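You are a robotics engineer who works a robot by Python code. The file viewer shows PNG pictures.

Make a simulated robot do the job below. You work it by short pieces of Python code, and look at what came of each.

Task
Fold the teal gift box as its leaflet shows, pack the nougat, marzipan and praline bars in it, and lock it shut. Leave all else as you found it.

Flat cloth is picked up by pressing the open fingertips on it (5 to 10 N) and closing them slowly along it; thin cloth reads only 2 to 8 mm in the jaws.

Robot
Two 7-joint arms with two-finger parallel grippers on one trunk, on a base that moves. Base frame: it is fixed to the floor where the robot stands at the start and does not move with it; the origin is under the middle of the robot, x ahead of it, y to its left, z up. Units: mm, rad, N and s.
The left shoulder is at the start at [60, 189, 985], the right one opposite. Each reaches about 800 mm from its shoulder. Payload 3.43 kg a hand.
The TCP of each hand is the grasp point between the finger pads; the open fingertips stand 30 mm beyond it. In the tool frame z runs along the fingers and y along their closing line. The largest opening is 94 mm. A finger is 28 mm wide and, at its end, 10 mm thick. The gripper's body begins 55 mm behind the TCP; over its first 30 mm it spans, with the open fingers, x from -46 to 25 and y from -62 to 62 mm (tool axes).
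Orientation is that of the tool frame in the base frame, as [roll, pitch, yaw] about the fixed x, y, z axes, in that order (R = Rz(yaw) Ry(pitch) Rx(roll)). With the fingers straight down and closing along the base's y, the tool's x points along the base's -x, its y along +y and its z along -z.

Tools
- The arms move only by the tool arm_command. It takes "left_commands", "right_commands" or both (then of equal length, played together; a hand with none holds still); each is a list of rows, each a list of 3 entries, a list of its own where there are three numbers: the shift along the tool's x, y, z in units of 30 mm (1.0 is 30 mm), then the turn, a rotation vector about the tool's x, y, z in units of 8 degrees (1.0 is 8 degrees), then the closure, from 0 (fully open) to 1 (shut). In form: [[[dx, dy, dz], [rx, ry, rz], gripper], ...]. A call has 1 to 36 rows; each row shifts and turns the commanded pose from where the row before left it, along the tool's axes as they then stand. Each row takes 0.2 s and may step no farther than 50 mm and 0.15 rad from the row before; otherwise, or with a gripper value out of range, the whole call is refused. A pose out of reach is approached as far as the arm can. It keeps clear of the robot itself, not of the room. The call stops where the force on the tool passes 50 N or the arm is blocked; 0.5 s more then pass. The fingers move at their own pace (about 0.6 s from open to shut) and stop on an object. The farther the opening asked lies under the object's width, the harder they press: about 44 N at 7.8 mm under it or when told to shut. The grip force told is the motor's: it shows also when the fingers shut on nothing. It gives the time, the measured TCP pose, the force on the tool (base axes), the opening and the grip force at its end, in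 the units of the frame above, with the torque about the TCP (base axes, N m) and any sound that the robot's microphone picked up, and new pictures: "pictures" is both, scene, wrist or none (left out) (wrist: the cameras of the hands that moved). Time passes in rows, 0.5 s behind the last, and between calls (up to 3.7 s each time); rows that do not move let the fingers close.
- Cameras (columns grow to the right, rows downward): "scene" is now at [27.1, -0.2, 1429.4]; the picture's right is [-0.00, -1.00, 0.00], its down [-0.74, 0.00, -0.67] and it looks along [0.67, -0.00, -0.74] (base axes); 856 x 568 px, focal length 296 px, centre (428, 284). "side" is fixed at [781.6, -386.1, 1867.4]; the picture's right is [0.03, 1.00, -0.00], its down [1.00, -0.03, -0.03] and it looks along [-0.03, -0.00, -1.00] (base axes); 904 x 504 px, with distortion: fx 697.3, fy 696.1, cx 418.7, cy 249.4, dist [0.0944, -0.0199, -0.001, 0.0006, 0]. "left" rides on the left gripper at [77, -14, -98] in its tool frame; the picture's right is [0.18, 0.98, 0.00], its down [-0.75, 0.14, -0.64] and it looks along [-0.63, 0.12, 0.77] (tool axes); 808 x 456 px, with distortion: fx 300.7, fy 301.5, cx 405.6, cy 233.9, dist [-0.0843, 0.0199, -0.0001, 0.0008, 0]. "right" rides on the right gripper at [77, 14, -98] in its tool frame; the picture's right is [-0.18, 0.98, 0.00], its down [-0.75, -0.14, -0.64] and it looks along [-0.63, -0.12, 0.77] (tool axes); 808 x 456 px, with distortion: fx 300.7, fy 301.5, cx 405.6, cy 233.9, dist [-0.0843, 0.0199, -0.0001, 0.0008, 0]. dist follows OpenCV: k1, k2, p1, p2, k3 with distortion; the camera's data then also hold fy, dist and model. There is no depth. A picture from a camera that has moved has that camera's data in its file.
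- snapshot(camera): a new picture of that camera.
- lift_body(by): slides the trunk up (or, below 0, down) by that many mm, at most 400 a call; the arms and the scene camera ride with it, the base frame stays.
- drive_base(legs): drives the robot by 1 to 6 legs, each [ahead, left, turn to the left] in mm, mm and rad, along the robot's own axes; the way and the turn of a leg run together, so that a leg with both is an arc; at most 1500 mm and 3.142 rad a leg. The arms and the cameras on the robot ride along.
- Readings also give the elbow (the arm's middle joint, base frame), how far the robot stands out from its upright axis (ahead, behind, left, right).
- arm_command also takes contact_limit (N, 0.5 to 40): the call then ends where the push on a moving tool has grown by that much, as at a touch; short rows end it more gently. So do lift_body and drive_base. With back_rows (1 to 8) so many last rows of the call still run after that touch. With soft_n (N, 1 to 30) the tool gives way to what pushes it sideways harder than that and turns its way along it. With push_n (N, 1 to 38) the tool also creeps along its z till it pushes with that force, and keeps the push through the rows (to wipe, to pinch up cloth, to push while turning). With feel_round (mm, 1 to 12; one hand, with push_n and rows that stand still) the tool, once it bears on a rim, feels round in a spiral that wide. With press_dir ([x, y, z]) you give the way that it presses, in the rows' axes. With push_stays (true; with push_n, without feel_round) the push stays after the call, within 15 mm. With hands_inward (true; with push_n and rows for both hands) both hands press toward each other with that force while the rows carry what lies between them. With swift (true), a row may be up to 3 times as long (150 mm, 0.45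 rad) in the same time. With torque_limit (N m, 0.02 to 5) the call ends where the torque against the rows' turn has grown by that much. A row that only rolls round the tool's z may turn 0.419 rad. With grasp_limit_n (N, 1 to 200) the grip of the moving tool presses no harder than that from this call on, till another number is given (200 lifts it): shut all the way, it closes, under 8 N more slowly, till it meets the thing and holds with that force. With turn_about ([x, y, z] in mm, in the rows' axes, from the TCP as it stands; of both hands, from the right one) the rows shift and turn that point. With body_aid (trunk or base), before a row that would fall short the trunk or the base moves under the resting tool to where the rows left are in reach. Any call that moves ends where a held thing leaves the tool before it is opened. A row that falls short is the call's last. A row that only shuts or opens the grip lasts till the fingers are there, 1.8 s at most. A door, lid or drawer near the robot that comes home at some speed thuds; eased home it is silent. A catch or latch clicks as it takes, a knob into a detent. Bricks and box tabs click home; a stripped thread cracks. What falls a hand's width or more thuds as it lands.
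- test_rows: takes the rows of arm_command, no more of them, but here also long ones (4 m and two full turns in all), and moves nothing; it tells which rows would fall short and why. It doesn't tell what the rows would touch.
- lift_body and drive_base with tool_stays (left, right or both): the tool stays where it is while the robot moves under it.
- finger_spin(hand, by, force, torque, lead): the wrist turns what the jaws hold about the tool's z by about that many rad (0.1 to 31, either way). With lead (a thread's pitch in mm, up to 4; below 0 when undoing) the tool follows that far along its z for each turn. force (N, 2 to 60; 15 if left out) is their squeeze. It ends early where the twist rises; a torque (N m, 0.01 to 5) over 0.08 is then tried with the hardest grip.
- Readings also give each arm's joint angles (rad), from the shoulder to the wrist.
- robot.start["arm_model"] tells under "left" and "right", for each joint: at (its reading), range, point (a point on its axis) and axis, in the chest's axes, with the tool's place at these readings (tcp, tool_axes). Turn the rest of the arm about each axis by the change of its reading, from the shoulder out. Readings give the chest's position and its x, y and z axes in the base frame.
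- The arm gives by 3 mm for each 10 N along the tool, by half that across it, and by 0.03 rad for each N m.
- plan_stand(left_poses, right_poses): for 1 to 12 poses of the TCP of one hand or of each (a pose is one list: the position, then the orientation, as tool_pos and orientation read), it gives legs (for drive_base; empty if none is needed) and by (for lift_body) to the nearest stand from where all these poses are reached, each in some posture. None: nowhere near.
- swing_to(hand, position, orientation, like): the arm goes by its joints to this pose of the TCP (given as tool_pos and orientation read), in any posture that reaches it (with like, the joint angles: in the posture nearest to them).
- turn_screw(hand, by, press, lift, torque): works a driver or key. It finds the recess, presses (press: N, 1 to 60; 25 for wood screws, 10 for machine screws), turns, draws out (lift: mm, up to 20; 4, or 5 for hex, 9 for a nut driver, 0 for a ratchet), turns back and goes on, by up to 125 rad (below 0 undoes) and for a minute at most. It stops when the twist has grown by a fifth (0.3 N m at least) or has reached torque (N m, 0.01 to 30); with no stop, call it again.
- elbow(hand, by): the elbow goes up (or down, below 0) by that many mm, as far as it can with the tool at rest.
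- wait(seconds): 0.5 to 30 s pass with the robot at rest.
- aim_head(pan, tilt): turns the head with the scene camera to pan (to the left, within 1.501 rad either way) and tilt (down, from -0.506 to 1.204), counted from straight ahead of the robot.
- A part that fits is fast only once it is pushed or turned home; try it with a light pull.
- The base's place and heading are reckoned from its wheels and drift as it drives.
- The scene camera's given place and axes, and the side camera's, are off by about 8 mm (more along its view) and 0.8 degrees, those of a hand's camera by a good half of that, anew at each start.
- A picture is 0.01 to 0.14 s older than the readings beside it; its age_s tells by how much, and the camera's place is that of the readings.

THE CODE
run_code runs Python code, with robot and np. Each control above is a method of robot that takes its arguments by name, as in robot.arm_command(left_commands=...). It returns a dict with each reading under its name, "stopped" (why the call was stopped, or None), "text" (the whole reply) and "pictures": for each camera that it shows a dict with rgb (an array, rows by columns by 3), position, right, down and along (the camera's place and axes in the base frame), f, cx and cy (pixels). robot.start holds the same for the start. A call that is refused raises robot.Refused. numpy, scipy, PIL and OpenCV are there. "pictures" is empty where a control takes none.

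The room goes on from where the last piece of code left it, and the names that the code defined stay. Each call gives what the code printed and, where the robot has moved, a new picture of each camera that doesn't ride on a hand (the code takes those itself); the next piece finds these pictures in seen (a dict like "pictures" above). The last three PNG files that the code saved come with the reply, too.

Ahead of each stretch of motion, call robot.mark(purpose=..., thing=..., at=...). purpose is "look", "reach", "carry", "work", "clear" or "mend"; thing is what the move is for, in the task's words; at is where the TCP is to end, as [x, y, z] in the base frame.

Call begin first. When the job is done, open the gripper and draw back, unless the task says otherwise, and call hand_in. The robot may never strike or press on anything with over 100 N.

Request:
begin()

```text
The code runs in /workdir/runs/start0.
time: 0.0
left_tool_pos: [383.0, 154.6, 954.8]
left_orientation: [3.141, 0.0, 3.14]
left_force: [-0.5, -0.4, 0.8]
left_wrist_torque: [-0.03, -0.01, -0.04]
left_gripper_width: 94.3
left_grasp_force: 0.0
left_joint angles: [-0.103, 0.049, 0.218, 1.918, 0.0, 0.956, 0.103]
left_elbow: [142.6, 176.8, 1286.9]
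right_tool_pos: [319.0, -143.1, 947.6]
right_orientation: [3.141, 0.002, 3.141]
right_force: [0.0, 0.8, 1.2]
right_wrist_torque: [-0.01, -0.01, -0.02]
right_gripper_width: 94.1
right_grasp_force: 0.0
right_joint angles: [-0.176, -0.126, 0.23, 2.152, 0.0, 0.885, 0.176]
right_elbow: [90.8, -184.3, 1296.9]
trunk travel left (down, up): [-557.0, 433.0]
robot x, y, heading: [-0.4, -1.4, -0.0]
stands out: [429.0, 230.0, 261.0, 265.0]
chest position: [-0.3, -0.7, 984.2]
chest axes: [[1.0, 0.0, -0.0008], [0.0, 1.0, 0.0], [0.0008, 0.0, 1.0]]
head pan, tilt: [-0.002, 0.833]
at 0 s; pictures: scene, side
```

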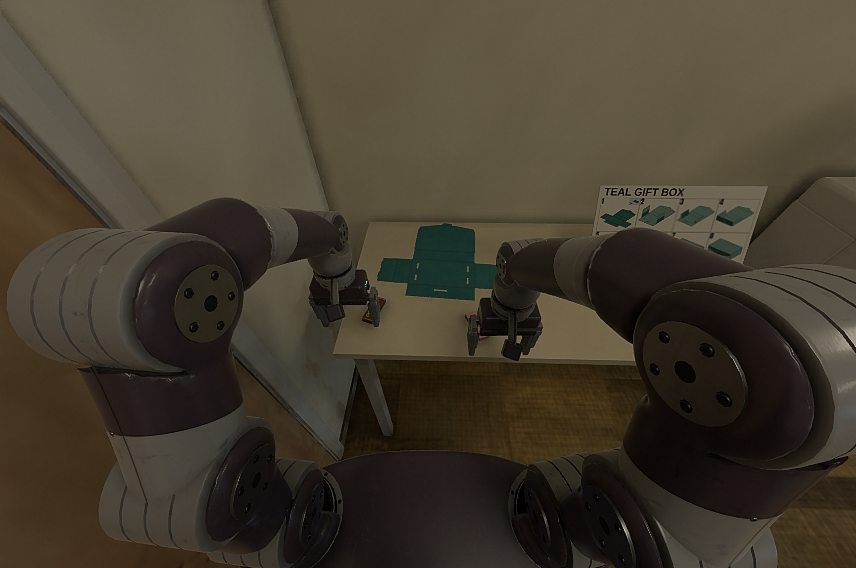

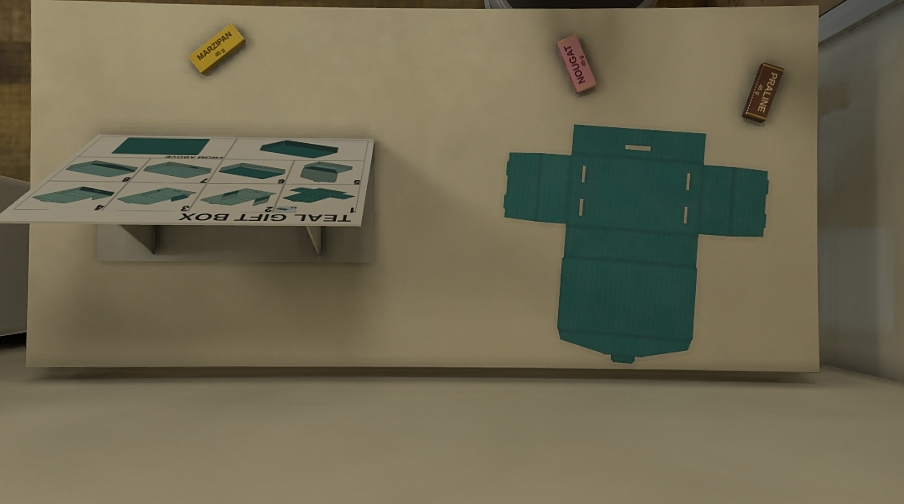

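```python
from PIL import Image
import cv2
print(robot.start.keys())
print(robot.start['text'])
for k,v in robot.start['pictures'].items():
    print(k,{a:(b if a!='rgb' else b.shape) for a,b in v.items()})
def crop(rgb,box,s,name,gain=1.0):
    im=np.clip(rgb.astype(float)*gain,0,255).astype(np.uint8)
    I=Image.fromarray(im).crop(box); I=I.resize((int(I.width*s),int(I.height*s)),Image.LANCZOS); I.save(name)
P=robot.start['pictures']
crop(P['scene']['rgb'],(580,170,790,290),6,'a.png',1.6)
crop(P['side']['rgb'],(480,10,820,380),3,'b.png',1.5)
Image.fromarray(P['side']['rgb']).crop((0,120,400,240)).rotate(180).resize((1600,900),Image.LANCZOS).save('c.png')
print(robot.start['arm_model'])
```

```text
dict_keys(['stopped', 'text', 'time', 'left_tool_pos', 'left_orientation', 'left_force', 'left_wrist_torque', 'left_gripper_width', 'left_grasp_force', 'left_joint angles', 'left_elbow', 'right_tool_pos', 'right_orientation', 'right_force', 'right_wrist_torque', 'right_gripper_width', 'right_grasp_force', 'right_joint angles', 'right_elbow', 'trunk travel left (down, up)', 'robot x, y, heading', 'stands out', 'chest position', 'chest axes', 'head pan, tilt', 'pictures', 'arm_model'])
time: 0.0
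left_tool_pos: [383.0, 154.6, 954.8]
left_orientation: [3.141, 0.0, 3.14]
left_force: [-0.5, -0.4, 0.8]
left_wrist_torque: [-0.03, -0.01, -0.04]
left_gripper_width: 94.3
left_grasp_force: 0.0
left_joint angles: [-0.103, 0.049, 0.218, 1.918, 0.0, 0.956, 0.103]
left_elbow: [142.6, 176.8, 1286.9]
right_tool_pos: [319.0, -143.1, 947.6]
right_orientation: [3.141, 0.002, 3.141]
right_force: [0.0, 0.8, 1.2]
right_wrist_torque: [-0.01, -0.01, -0.02]
right_gripper_width: 94.1
right_grasp_force: 0.0
right_joint angles: [-0.176, -0.126, 0.23, 2.152, 0.0, 0.885, 0.176]
right_elbow: [90.8, -184.3, 1296.9]
trunk travel left (down, up): [-557.0, 433.0]
robot x, y, heading: [-0.4, -1.4, -0.0]
stands out: [429.0, 230.0, 261.0, 265.0]
chest position: [-0.3, -0.7, 984.2]
chest axes: [[1.0, 0.0, -0.0008], [0.0, 1.0, 0.0], [0.0008, 0.0, 1.0]]
head pan, tilt: [-0.002, 0.833]
scene {'position': array([ 2.7100e+01, -2.0000e-01,  1.4294e+03]), 'right': array([-0.0023, -1.    ,  0.    ]), 'down': array([-0.7405,  0.0017, -0.6721]), 'along': array([ 0.6721, -0.0016, -0.7405]), 'f': 296.0, 'cx': 428.0, 'cy': 284.0, 'age_s': 0.03, 'rgb': (568, 856, 3)}
right {'position': array([ 243.8, -130.3, 1044.5]), 'right': array([ 0.184 ,  0.9829, -0.0018]), 'down': array([ 0.754 , -0.1399,  0.6417]), 'along': array([ 0.6306, -0.1195, -0.7669]), 'f': 300.7, 'cx': 405.6, 'cy': 233.9, 'fy': 301.5, 'dist': array([-0.0843,  0.0199, -0.0001,  0.0008,  0.    ]), 'model': 'radial', 'age_s': 0.036, 'rgb': (456, 808, 3)}
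left {'position': array([ 309.2,  141.5, 1052.7]), 'right': array([-1.852e-01,  9.827e-01, -9.000e-04]), 'down': array([0.7532, 0.1425, 0.6422]), 'along': array([ 0.6312,  0.1182, -0.7666]), 'f': 300.7, 'cx': 405.6, 'cy': 233.9, 'fy': 301.5, 'dist': array([-0.0843,  0.0199, -0.0001,  0.0008,  0.    ]), 'model': 'radial', 'age_s': 0.038, 'rgb': (456, 808, 3)}
side {'position': array([ 781.6, -386.1, 1867.4]), 'right': array([ 0.0338,  0.9994, -0.0015]), 'down': array([ 0.9988, -0.0338, -0.0347]), 'along': array([-3.470e-02, -4.000e-04, -9.994e-01]), 'f': 697.3, 'cx': 418.7, 'cy': 249.4, 'fy': 696.1, 'dist': array([ 0.0944, -0.0199, -0.001 ,  0.0006,  0.    ]), 'model': 'radial', 'age_s': 0.058, 'rgb': (504, 904, 3)}
{'left': {'at': [-0.1035, 0.04957, 0.21747, 1.91777, -0.00017, 0.95679, 0.10367], 'range': [[-2.25147, 2.25147], [-0.31416, 2.70526], [-0.45379, 1.65806], [0.03491, 2.56563], [-2.86234, 2.86234], [-2.00713, 0.95993], [-3.00197, 3.00197]], 'point': [[59.3, 188.8, -99.6], [59.2, 188.8, 0.4], [66.9, 188.0, 159.0], [141.8, 180.2, 303.1], [232.0, 170.8, 281.6], [381.6, 155.3, 175.7], [381.7, 155.3, 105.7]], 'axis': [[-0.0008, 0.0, 1.0], [0.1034, 0.9946, 0.0001], [0.1034, 0.9946, 0.0001], [0.1034, 0.9946, 0.0001], [-0.8134, 0.0845, 0.5756], [0.1034, 0.9946, 0.0002], [-0.0007, -0.0001, 1.0]], 'slides': [False, False, False, False, False, False, False], 'tcp': [381.8, 155.3, -29.3], 'tool_axes': [[-1.0, 0.0, -0.0007], [0.0, 1.0, 0.0001], [0.0007, 0.0001, -1.0]]}, 'right': {'at': [-0.17558, -0.12497, 0.22986, 2.15164, -0.00017, 0.88523, 0.17558], 'range': [[-2.25147, 2.25147], [-0.31416, 2.70526], [-0.45379, 1.65806], [0.03491, 2.56563], [-2.86234, 2.86234], [-2.00713, 0.95993], [-3.00197, 3.00197]], 'point': [[59.3, -188.8, -99.6], [59.2, -188.8, 0.4], [39.6, -192.3,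 158.0], [89.8, -183.4, 312.2], [177.4, -167.8, 284.4], [317.7, -143.0, 168.0], [317.7, -143.0, 98.0]], 'axis': [[0.0008, 0.0, -1.0], [-0.1747, 0.9846, -0.0001], [-0.1747, 0.9846, -0.0001], [-0.1747, 0.9846, -0.0001], [0.7626, 0.1352, -0.6326], [-0.1747, 0.9846, -0.0002], [0.0008, -0.0001, -1.0]], 'slides': [False, False, False, False, False, False, False], 'tcp': [317.8, -143.0, -37.0], 'tool_axes': [[-1.0, -0.0001, -0.0008], [-0.0001, 1.0, -0.0001], [0.0008, -0.0001, -1.0]]}}
at 0 s; pictures: a.png, b.png, c.png
```

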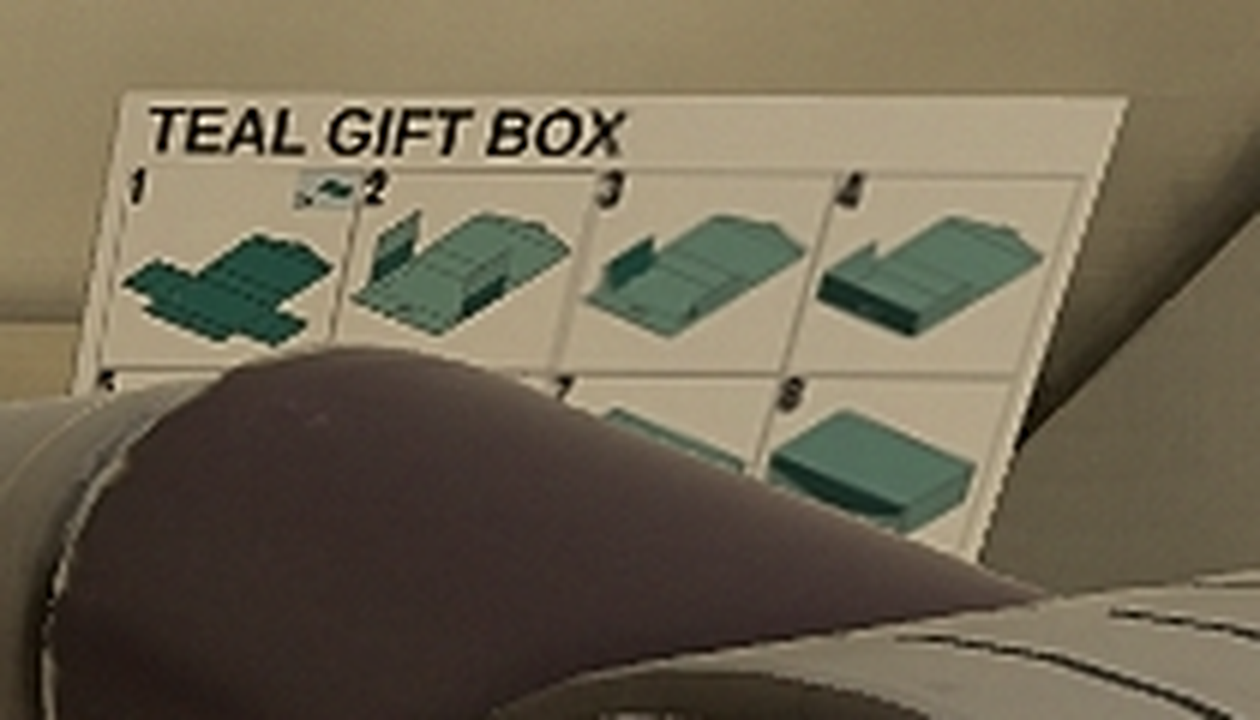

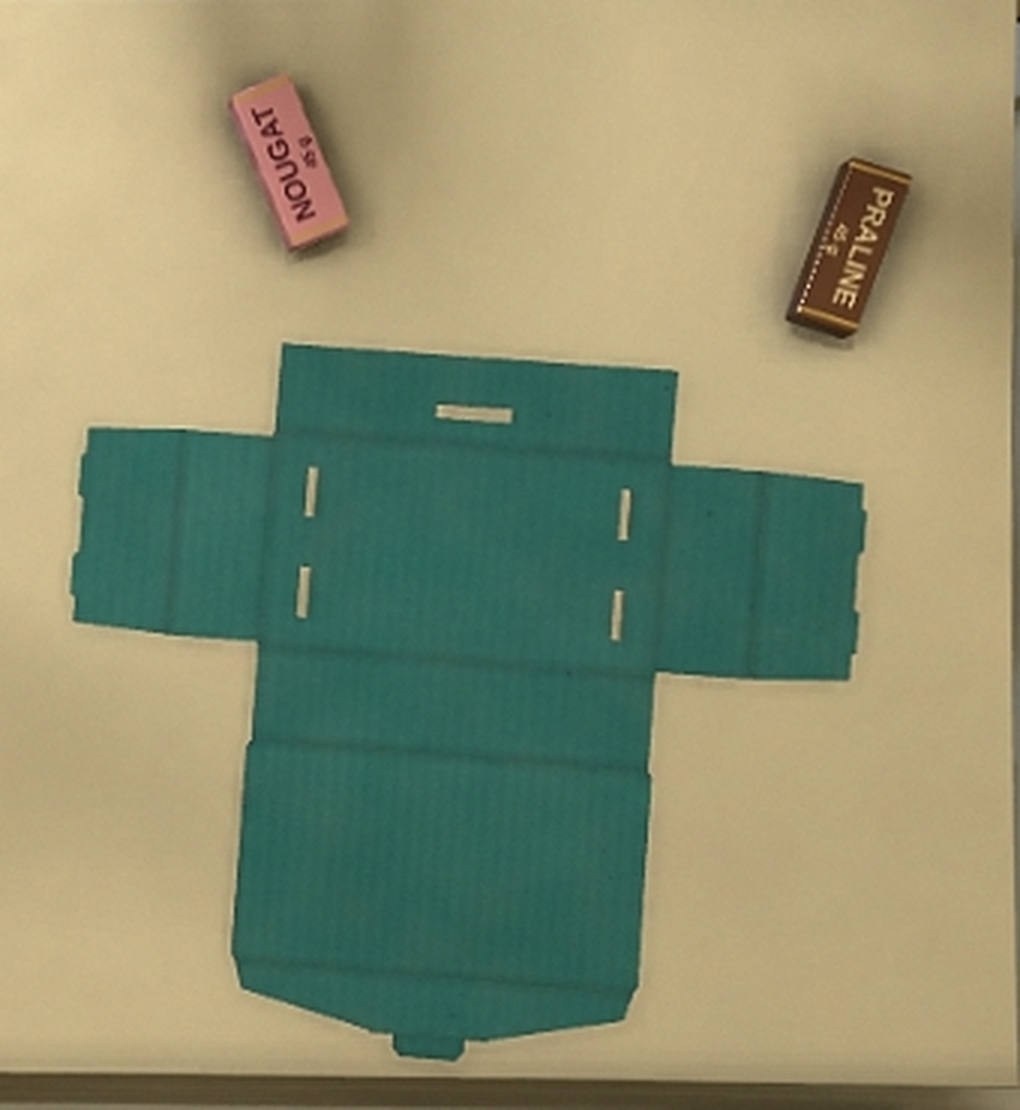

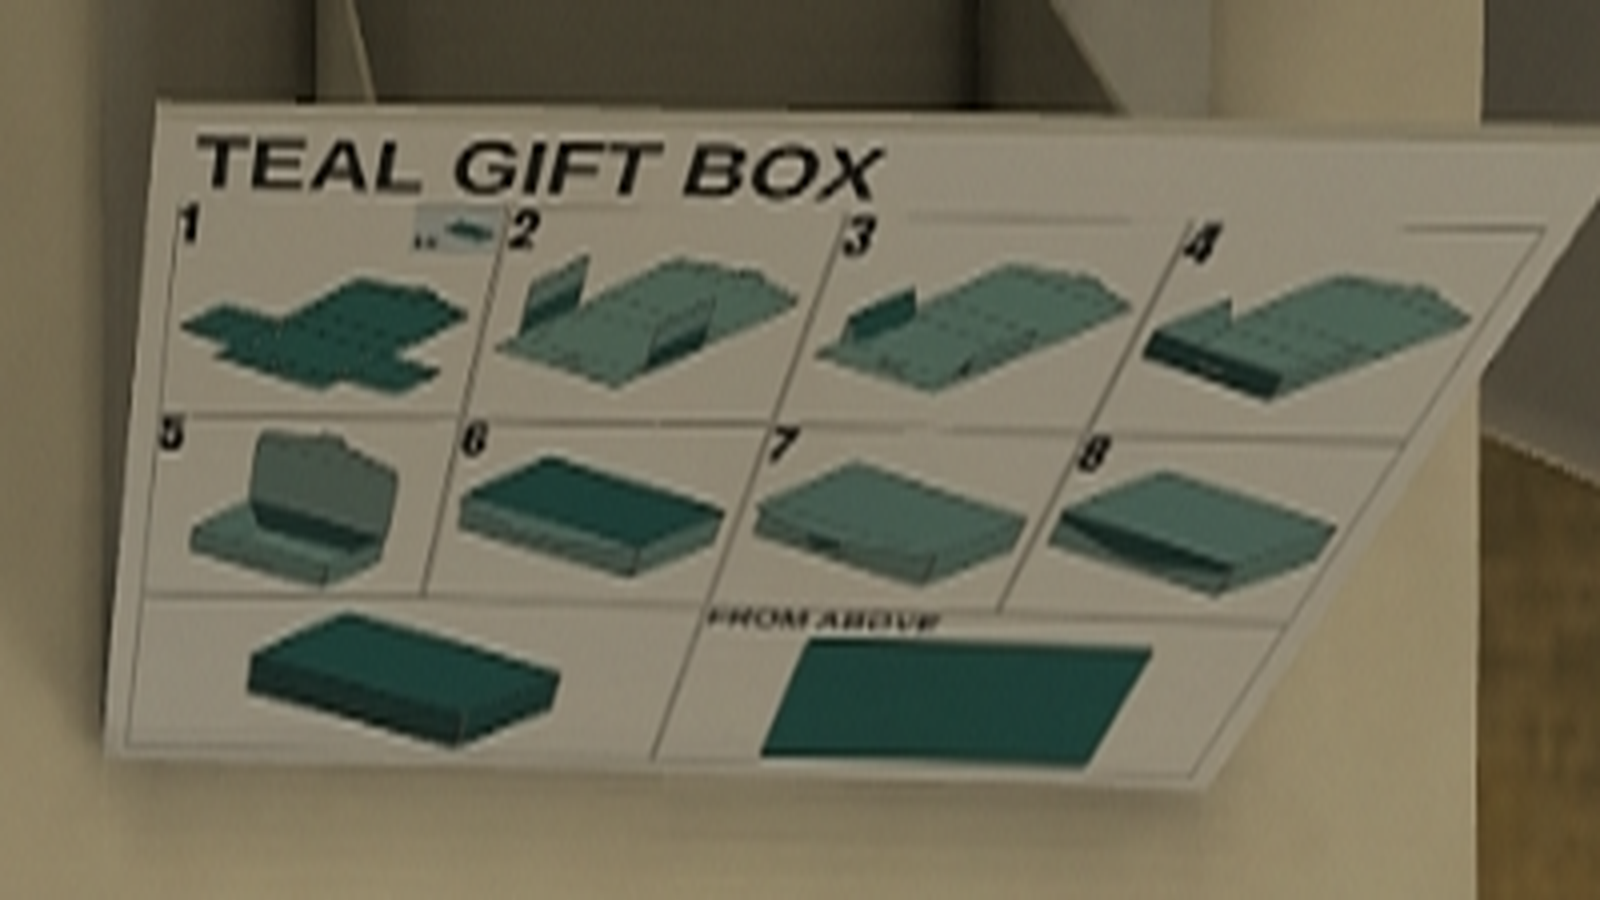

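```python
crop(P['left']['rgb'],(0,0,808,456),2,'a.png',1.3)
crop(P['right']['rgb'],(0,0,808,456),2,'b.png',1.3)
crop(P['scene']['rgb'],(320,190,560,370),5,'c.png',1.6)
```

```text
at 0 s; pictures: a.png, b.png, c.png
```

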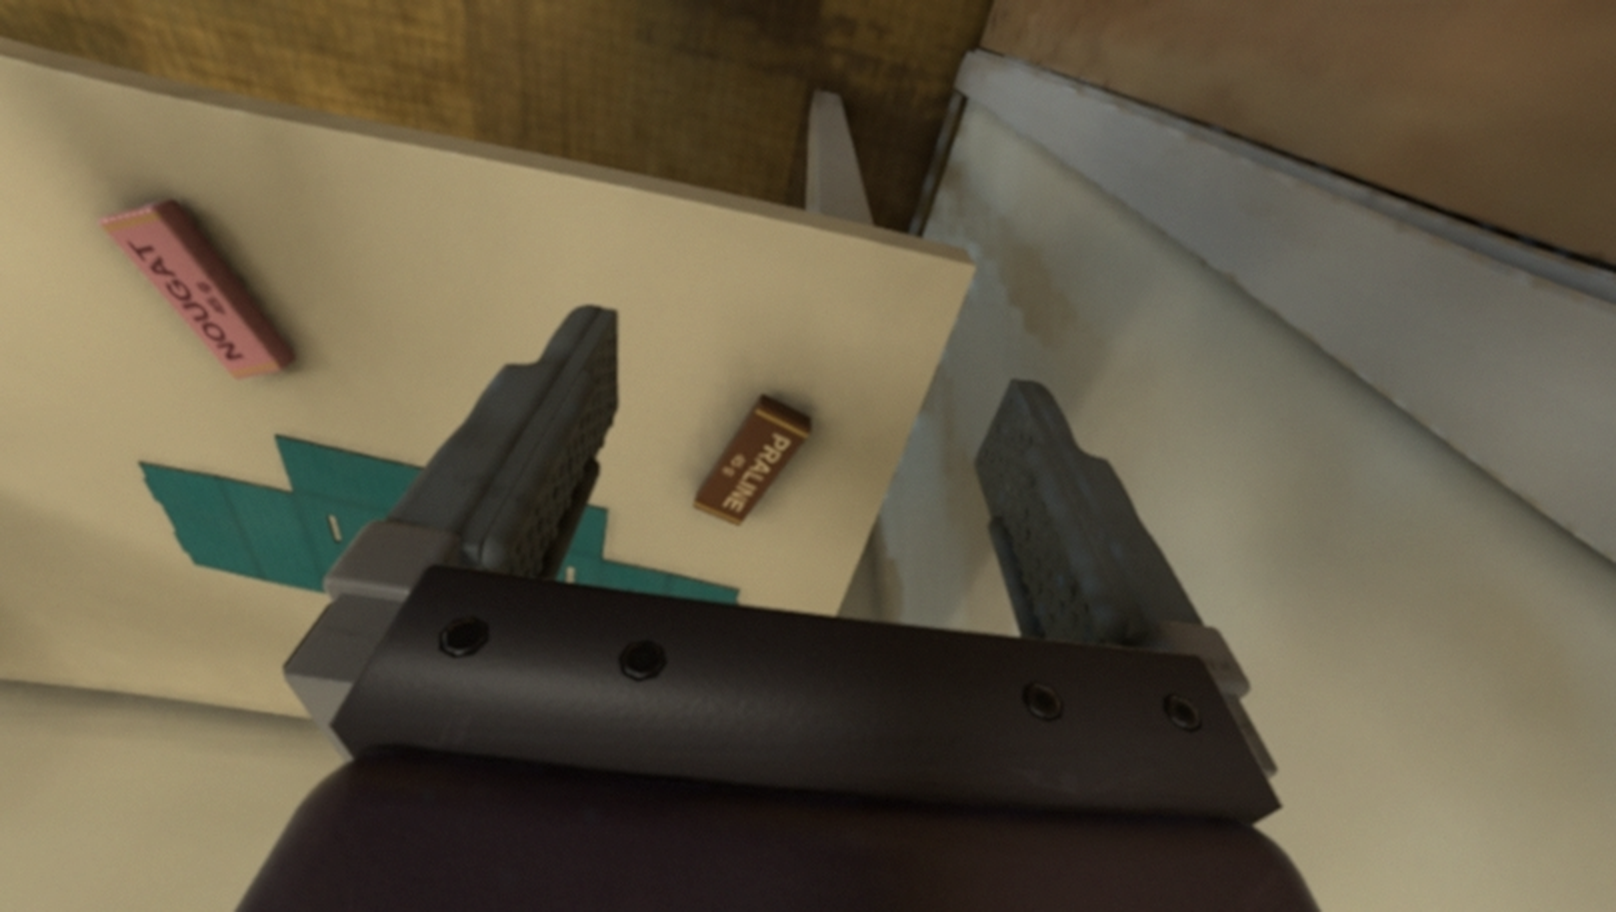

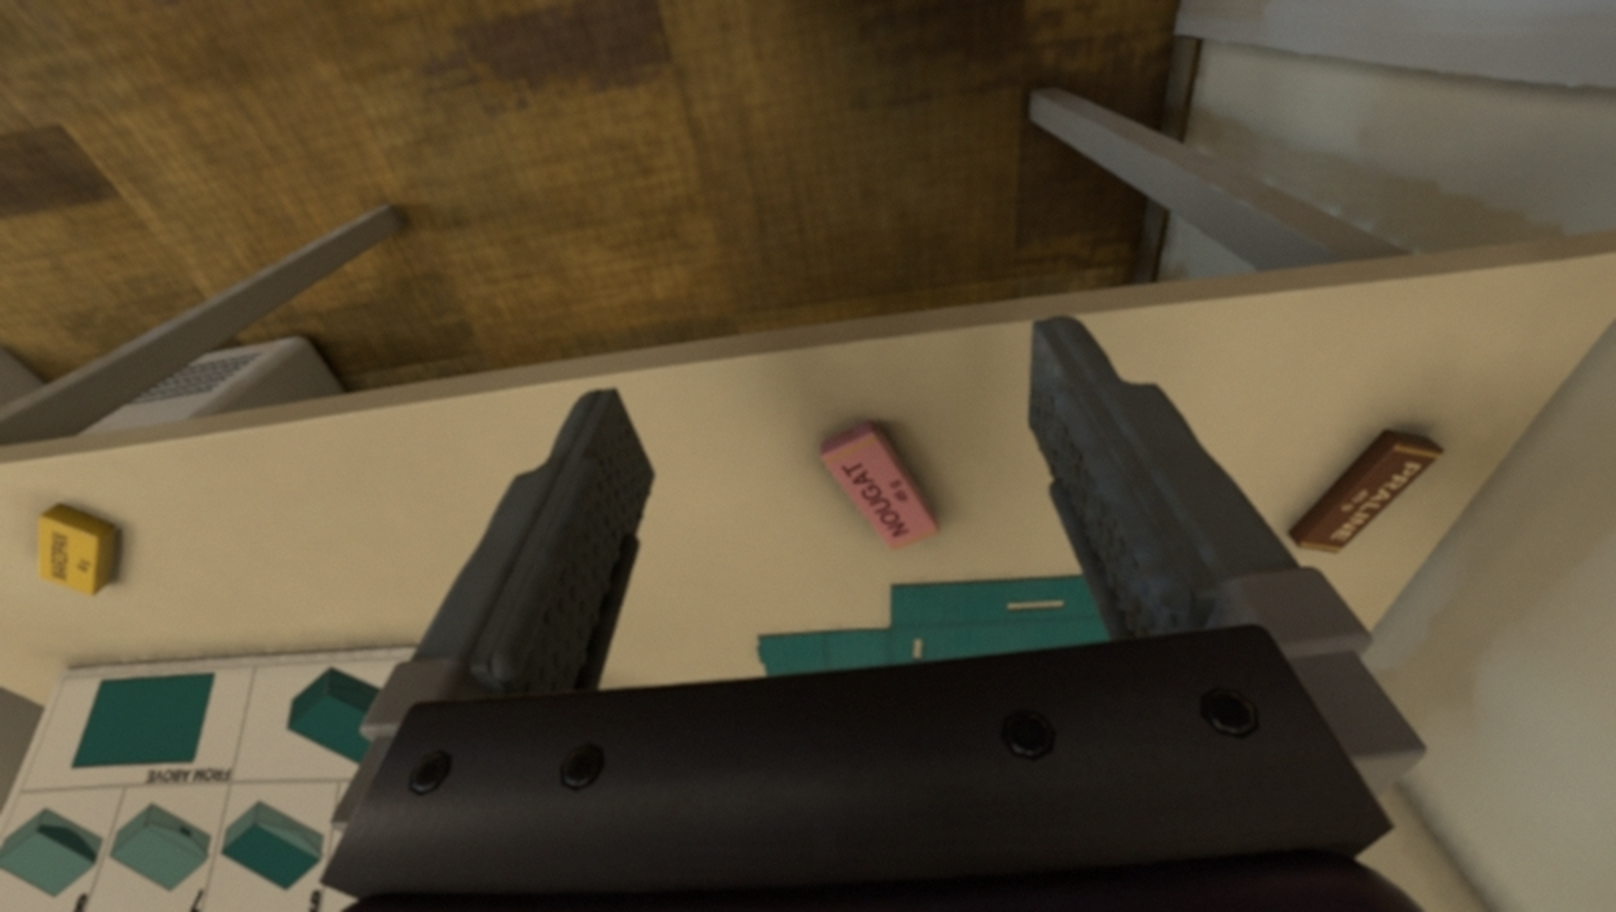

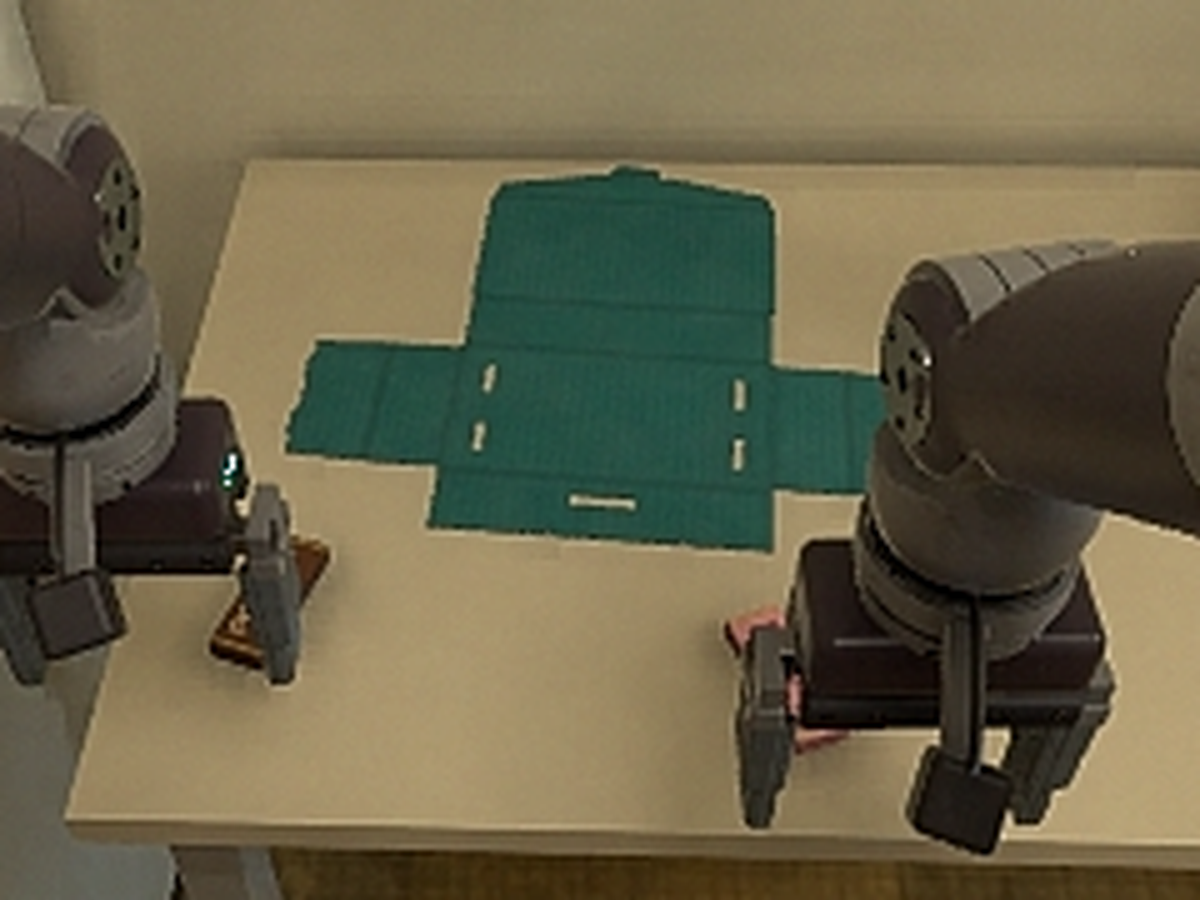

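```python
from scipy.spatial.transform import Rotation as Rot
from scipy.optimize import least_squares
np.set_printoptions(precision=2,suppress=True,linewidth=160)
def K(c): return np.array([[c['f'],0,c['cx']],[0,c.get('fy',c['f']),c['cy']],[0,0,1.]])
def Rc(c): return np.array([c['right'],c['down'],c['along']],float)
def ray(c,uv):
    d=np.array(c.get('dist',np.zeros(5)),float)
    p=cv2.undistortPointsIter(np.array([[uv]],float),K(c),d,None,None,(3,50,1e-9))[0,0]
    v=Rc(c).T@np.array([p[0],p[1],1.]); return np.array(c['position'],float),v/np.linalg.norm(v)
def onz(c,uv,z):
    o,v=ray(c,uv); return o+v*(z-o[2])/v[2]
def proj(c,X):
    X=np.atleast_2d(np.array(X,float)); q=(X-np.array(c['position']))@Rc(c).T
    p,_=cv2.projectPoints(q,np.zeros(3),np.zeros(3),K(c),np.array(c.get('dist',np.zeros(5)),float)); return p[:,0]
def tri(obs):
    A=np.zeros((3,3));b=np.zeros(3)
    for c,uv in obs:
        o,v=ray(c,uv);M=np.eye(3)-np.outer(v,v);A+=M;b+=M@o
    X=np.linalg.solve(A,b)
    return X,[np.round(proj(c,X)[0]-uv,1) for c,uv in obs]
def avg(cam,n=6):
    s=[robot.snapshot(camera=cam)['pictures'][cam] for i in range(n)]
    c=dict(s[-1]); c['rgb']=np.mean([x['rgb'].astype(float) for x in s],0).round().astype(np.uint8); return c
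S0=avg('side',8); C0=avg('scene',6)
sd=lambda x,y:(480+(x+.5)/3-.5,10+(y+.5)/3-.5)
sc=lambda x,y:(320+(x+.5)/5-.5,190+(y+.5)/5-.5)
h=lambda x,y:((x+.5)/2-.5,(y+.5)/2-.5)
print(tri([(P['side'],sd(283,343)),(P['scene'],sc(773,551)),(P['left'],h(275,435)),(P['right'],h(892,585))]))
print(tri([(P['left'],h(275,435)),(P['right'],h(892,585))]))
print(tri([(P['side'],sd(678,372)),(P['scene'],sc(428,527)),(P['left'],h(607,509))]))
print(tri([(P['side'],sd(89,429)),(P['left'],h(138,462)),(P['right'],h(758,636))]))
print(tri([(P['side'],sd(863,484)),(P['scene'],sc(286,452)),(P['left'],h(739,589))]))
print(tri([(P['side'],sd(850,680)),(P['scene'],sc(318,340))]))
# leaflet
src=np.float32([[400-158/4,240-100/7.5],[400-1545/4,240-228/7.5],[400-1195/4,240-775/7.5],[400-105/4,240-757/7.5]])
src=np.float32([[400-180/4,240-203/7.5],[400-1545/4,240-228/7.5],[400-1192/4,240-775/7.5],[400-126/4,240-745/7.5]])-0.5
H=cv2.getPerspectiveTransform(src,np.float32([[20,20],[1780,20],[1780,1180],[20,1180]]))
w=cv2.warpPerspective(S0['rgb'],H,(1800,1200),flags=cv2.INTER_CUBIC)
Image.fromarray(np.clip(w*1.7,0,255).astype(np.uint8)).save('a.png')
```

```text
(array([ 559.54, -135.05,  785.03]), [array([2.9, 1.2]), array([ 1.2, -2.1]), array([-2.5, -2.8]), array([ 0.3, -3.9])])
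(array([ 566.46, -136.04,  784.06]), [array([-0.6,  1.2]), array([ 0. , -1.1])])
(array([580.56,  62.96, 781.23]), [array([ 1.5, -0.1]), array([ 0.4, -2. ]), array([ 0.1, -5.2])])
(array([ 601.81, -237.96,  786.92]), [array([1.9, 2.1]), array([-4.7, -0.4]), array([-0.2, -1.7])])
(array([641.3 , 152.  , 781.03]), [array([ 1.4, -0.6]), array([ 0.3, -2.2]), array([-0. , -5.1])])
(array([741.62, 144.29, 770.75]), [array([0.2, 0.1]), array([0.1, 0. ])])
at 0 s; pictures: a.png
```

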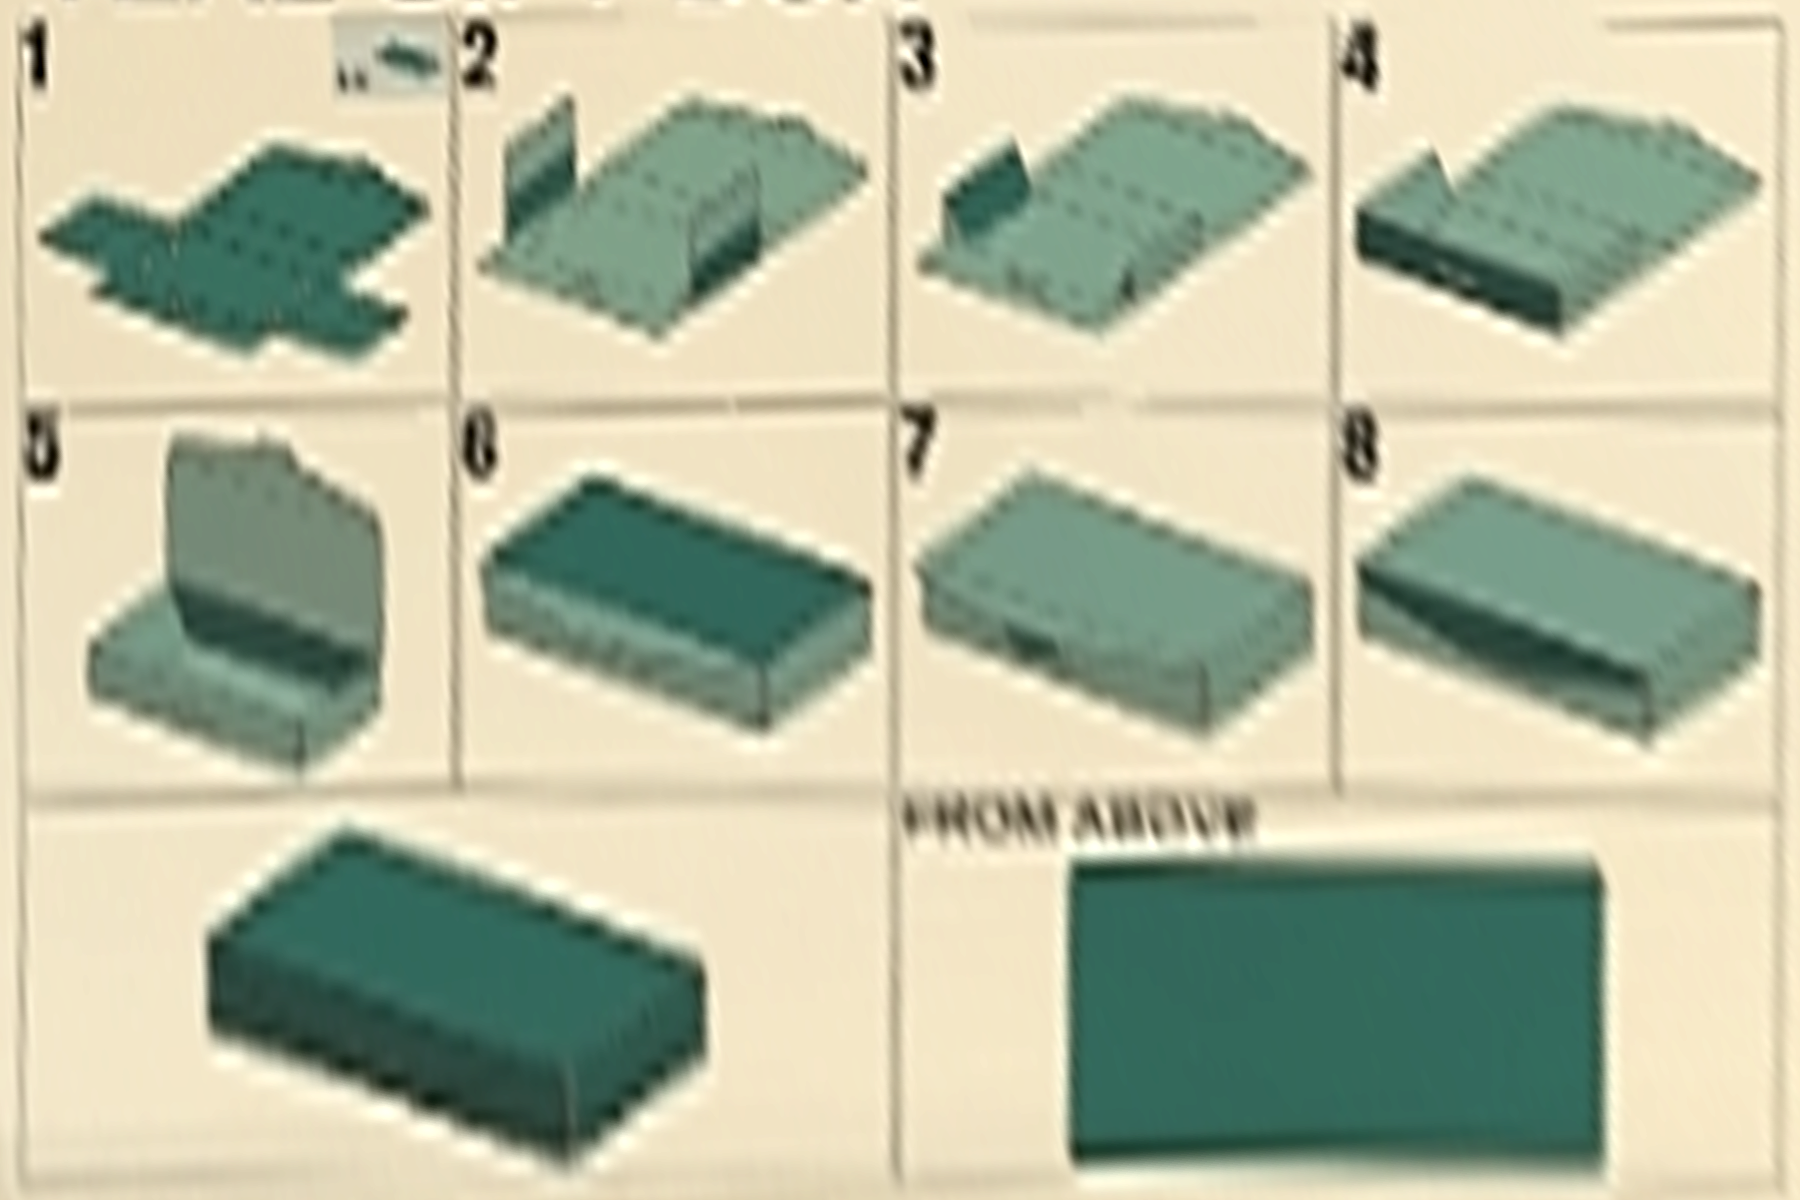

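```python
def ortho(c,z,x0,x1,y0,y1,s,frame=None):
    # image: up = +x, left = +y
    xs=np.arange(x1,x0,-1/s); ys=np.arange(y1,y0,-1/s)
    Y,X=np.meshgrid(ys,xs); W=np.stack([X,Y,np.full_like(X,z)],-1).reshape(-1,3)
    if frame is not None: W=frame(W)
    q=(W-np.array(c['position']))@Rc(c).T
    x=q[:,0]/q[:,2];y=q[:,1]/q[:,2];d=np.array(c.get('dist',np.zeros(5)),float);r2=x*x+y*y
    k=1+d[0]*r2+d[1]*r2*r2
    xd=x*k+2*d[2]*x*y+d[3]*(r2+2*x*x);yd=y*k+d[2]*(r2+2*y*y)+2*d[3]*x*y
    u=(c['f']*xd+c['cx']).reshape(X.shape).astype(np.float32);v=(c.get('fy',c['f'])*yd+c['cy']).reshape(X.shape).astype(np.float32)
    u[(q[:,2]<=0).reshape(X.shape)]=-10
    return cv2.remap(c['rgb'],u,v,cv2.INTER_CUBIC)
def grid(im,x0,x1,y0,y1,s,step=20,gain=1.5):
    im=np.clip(im*gain,0,255).astype(np.uint8).copy()
    for x in range(int(np.ceil(x0/step)*step),int(x1),step):
        r=int(round((x1-x)*s)); cv2.putText(im,str(x),(2,r+4),0,0.45,(0,0,160),1)
        for y in range(int(np.ceil(y0/step)*step),int(y1),step):
            cc=int(round((y1-y)*s)); cv2.drawMarker(im,(cc,r),(255,0,0),0,5,1)
    for y in range(int(np.ceil(y0/step)*step),int(y1),step):
        cv2.putText(im,str(y),(int((y1-y)*s)-14,12),0,0.45,(0,0,160),1)
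    return im
o=ortho(S0,781,520,960,-280,200,3)
Image.fromarray(grid(o,520,960,-280,200,3,gain=1.8)).save('a.png')
for n,uv in dict(a=(32,0.5),b=(818,6),c=(819,371),d=(27,366),wall=(500,380)).items(): print(n,onz(S0,uv,780))
```

```text
a [ 343.56 -964.07  780.  ]
b [394.04 232.6  780.  ]
c [947.87 209.02 780.  ]
d [ 900.64 -984.25  780.  ]
wall [ 950.06 -267.98  780.  ]
at 0 s; pictures: a.png
```

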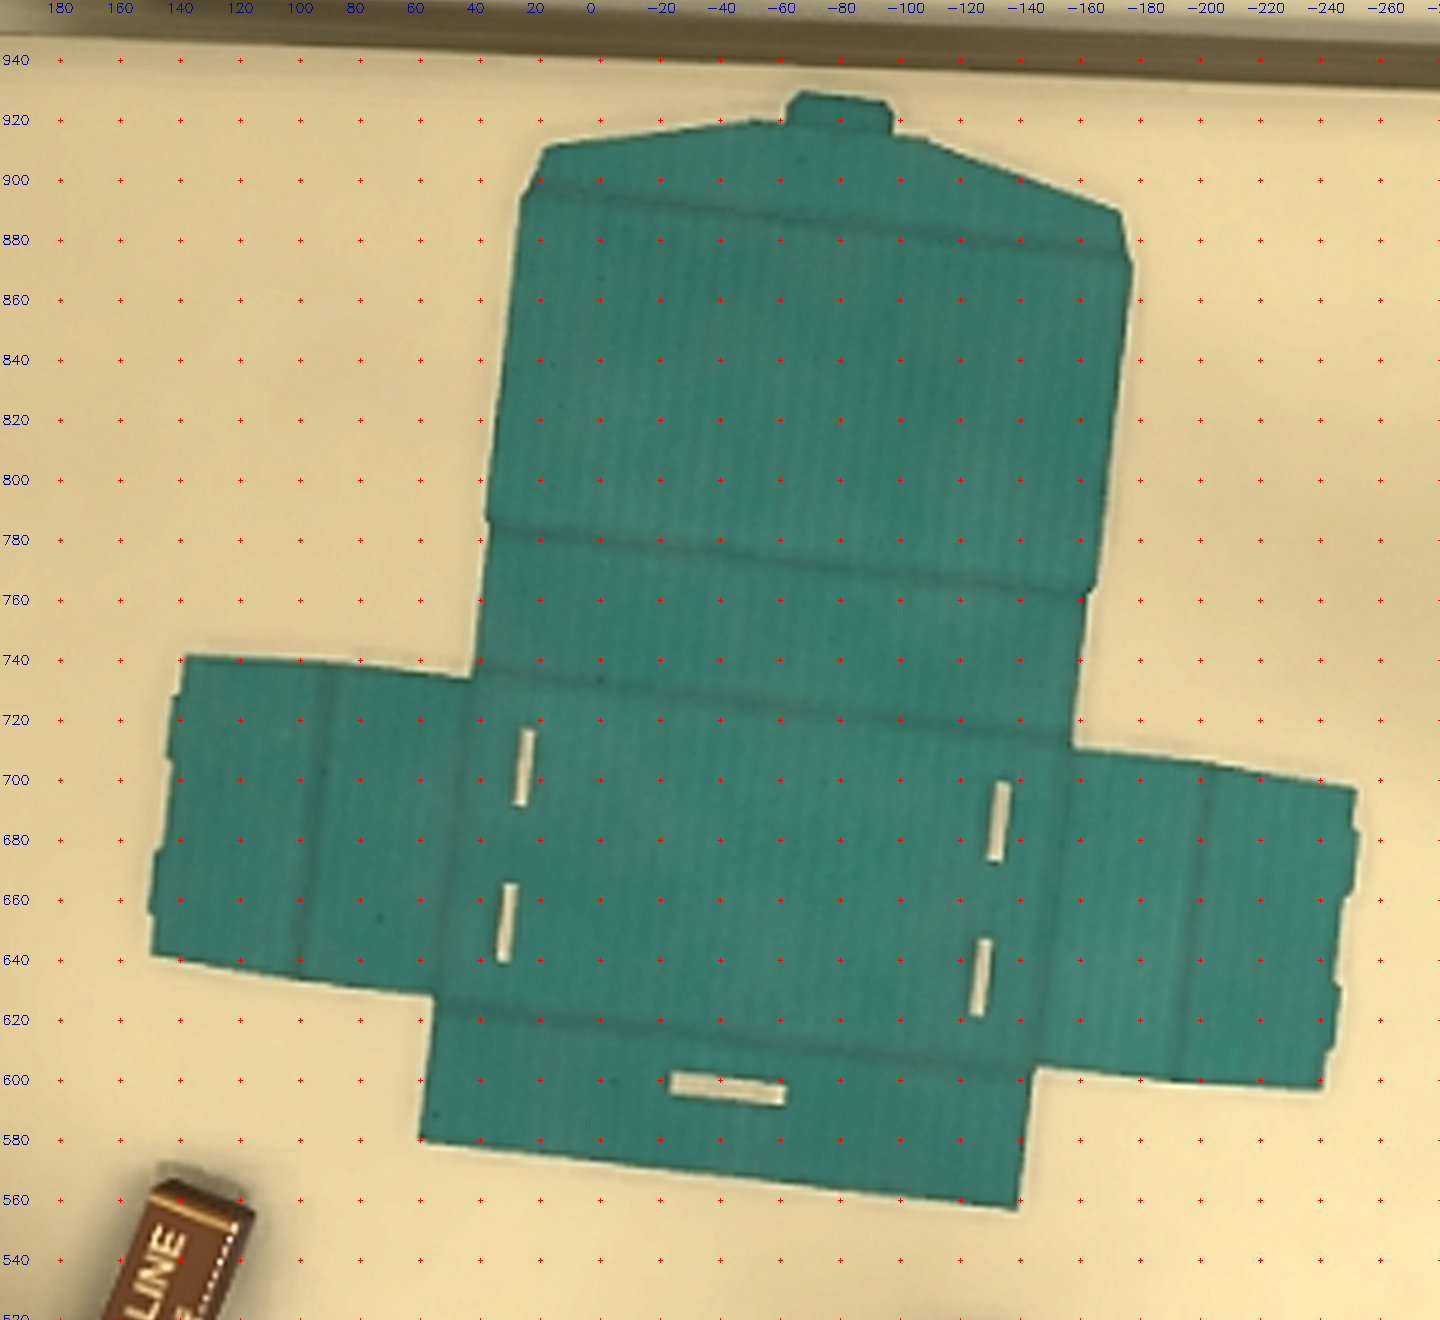

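```python
def mkframe(cx,cy,yaw):
    R=Rot.from_euler('z',yaw).as_matrix()
    return lambda W: np.atleast_2d(W)@R.T+np.array([cx,cy,0])
fr=mkframe(669.3,-51.3,np.radians(-6.55))
o=ortho(S0,781,-120,280,-210,210,4,fr)
Image.fromarray(grid(o,-120,280,-210,210,4,gain=1.9)).save('a.png')
g=o[...,1].astype(float); r=o[...,0].astype(float)
from scipy.signal import find_peaks
xs=np.arange(280,-120,-.25); ys=np.arange(210,-210,-.25)
pr=g[:,(abs(ys)>25)&(abs(ys)<70)].mean(1); print('creases x',xs[find_peaks(-pr,prominence=1.5)[0]])
pr=g[:,(abs(ys)<12)].mean(1); print('creases x',xs[find_peaks(-pr,prominence=1.5)[0]])
pr=g[(abs(xs)<45)].mean(0); print('creases y',ys[find_peaks(-pr,prominence=1.5)[0]])
def edges(pr,t): 
    m=(pr>(pr.max()+pr.min())/2).astype(int); return t[np.nonzero(np.diff(m))[0]]
print(edges(r[:,abs(ys)<10].mean(1),xs))
print(edges(r[:,(abs(ys)>20)&(abs(ys)<25)].mean(1),xs))
print(edges(r[(abs(xs)>20)&(abs(xs)<32)].mean(0),ys))
print(edges(r[(abs(xs)<10)].mean(0),ys))
for x in (-90,-67,80,150,252): print(x,edges(r[(abs(xs-x)<1)].mean(0),ys))
for y in (79,-79,120,-120,190,-190,197): print(y,edges(r[:,(abs(ys-y)<1)].mean(1),xs))
L0=avg('left',5);R0=avg('right',5)
crop(L0['rgb'],(50,200,230,310),8,'b.png',1.5)
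crop(R0['rgb'],(360,270,570,350),8,'c.png',1.5)
```

```text
creases x [ 276.25  238.5   218.    104.25   56.    -56.   -100.25 -106.  ]
creases x [ 271.75  265.5   259.    250.    218.    103.75   55.75  -56.25  -67.5   -72.5   -77.75 -100.   -106.  ]
creases y [ 203.25  195.25  188.5   147.25  123.25  100.75   83.75   76.5    49.75   42.25   19.25    4.     -3.75  -11.75  -19.25  -34.5   -42.    -49.75  -57.5
  -65.25  -75.25  -82.75 -100.75 -114.5  -122.   -130.   -137.25 -147.25 -162.5  -170.25 -177.75 -185.5  -194.5  -202.  ]
[ 270.    261.    -69.    -75.75 -101.75]
[ 270.5   250.   -101.75]
[ 199.75   82.     78.25  -77.    -81.25 -198.75]
[ 197.25 -196.  ]
-90 [ 101.5 -100. ]
-67 [ 101.5  -100.25]
80 [ 101.25 -100.  ]
150 [ 103.   -102.25]
252 [ 18.75 -17.75]
79 [ 264.    237.25   38.5    13.5   -13.    -38.5  -101.75]
-79 [ 276.25  237.25   39.25   13.25  -13.25  -38.75 -101.75]
120 [278.5  261.    54.   -53.25]
-120 [279.    53.75 -53.25]
190 [274.75 256.    51.25 -50.5 ]
-190 [ 51.5  -51.25]
197 [275.25 255.25  49.    13.    10.75   4.75   3.75  -4.75  -8.25 -44.5 ]
at 0 s; pictures: a.png, b.png, c.png
```

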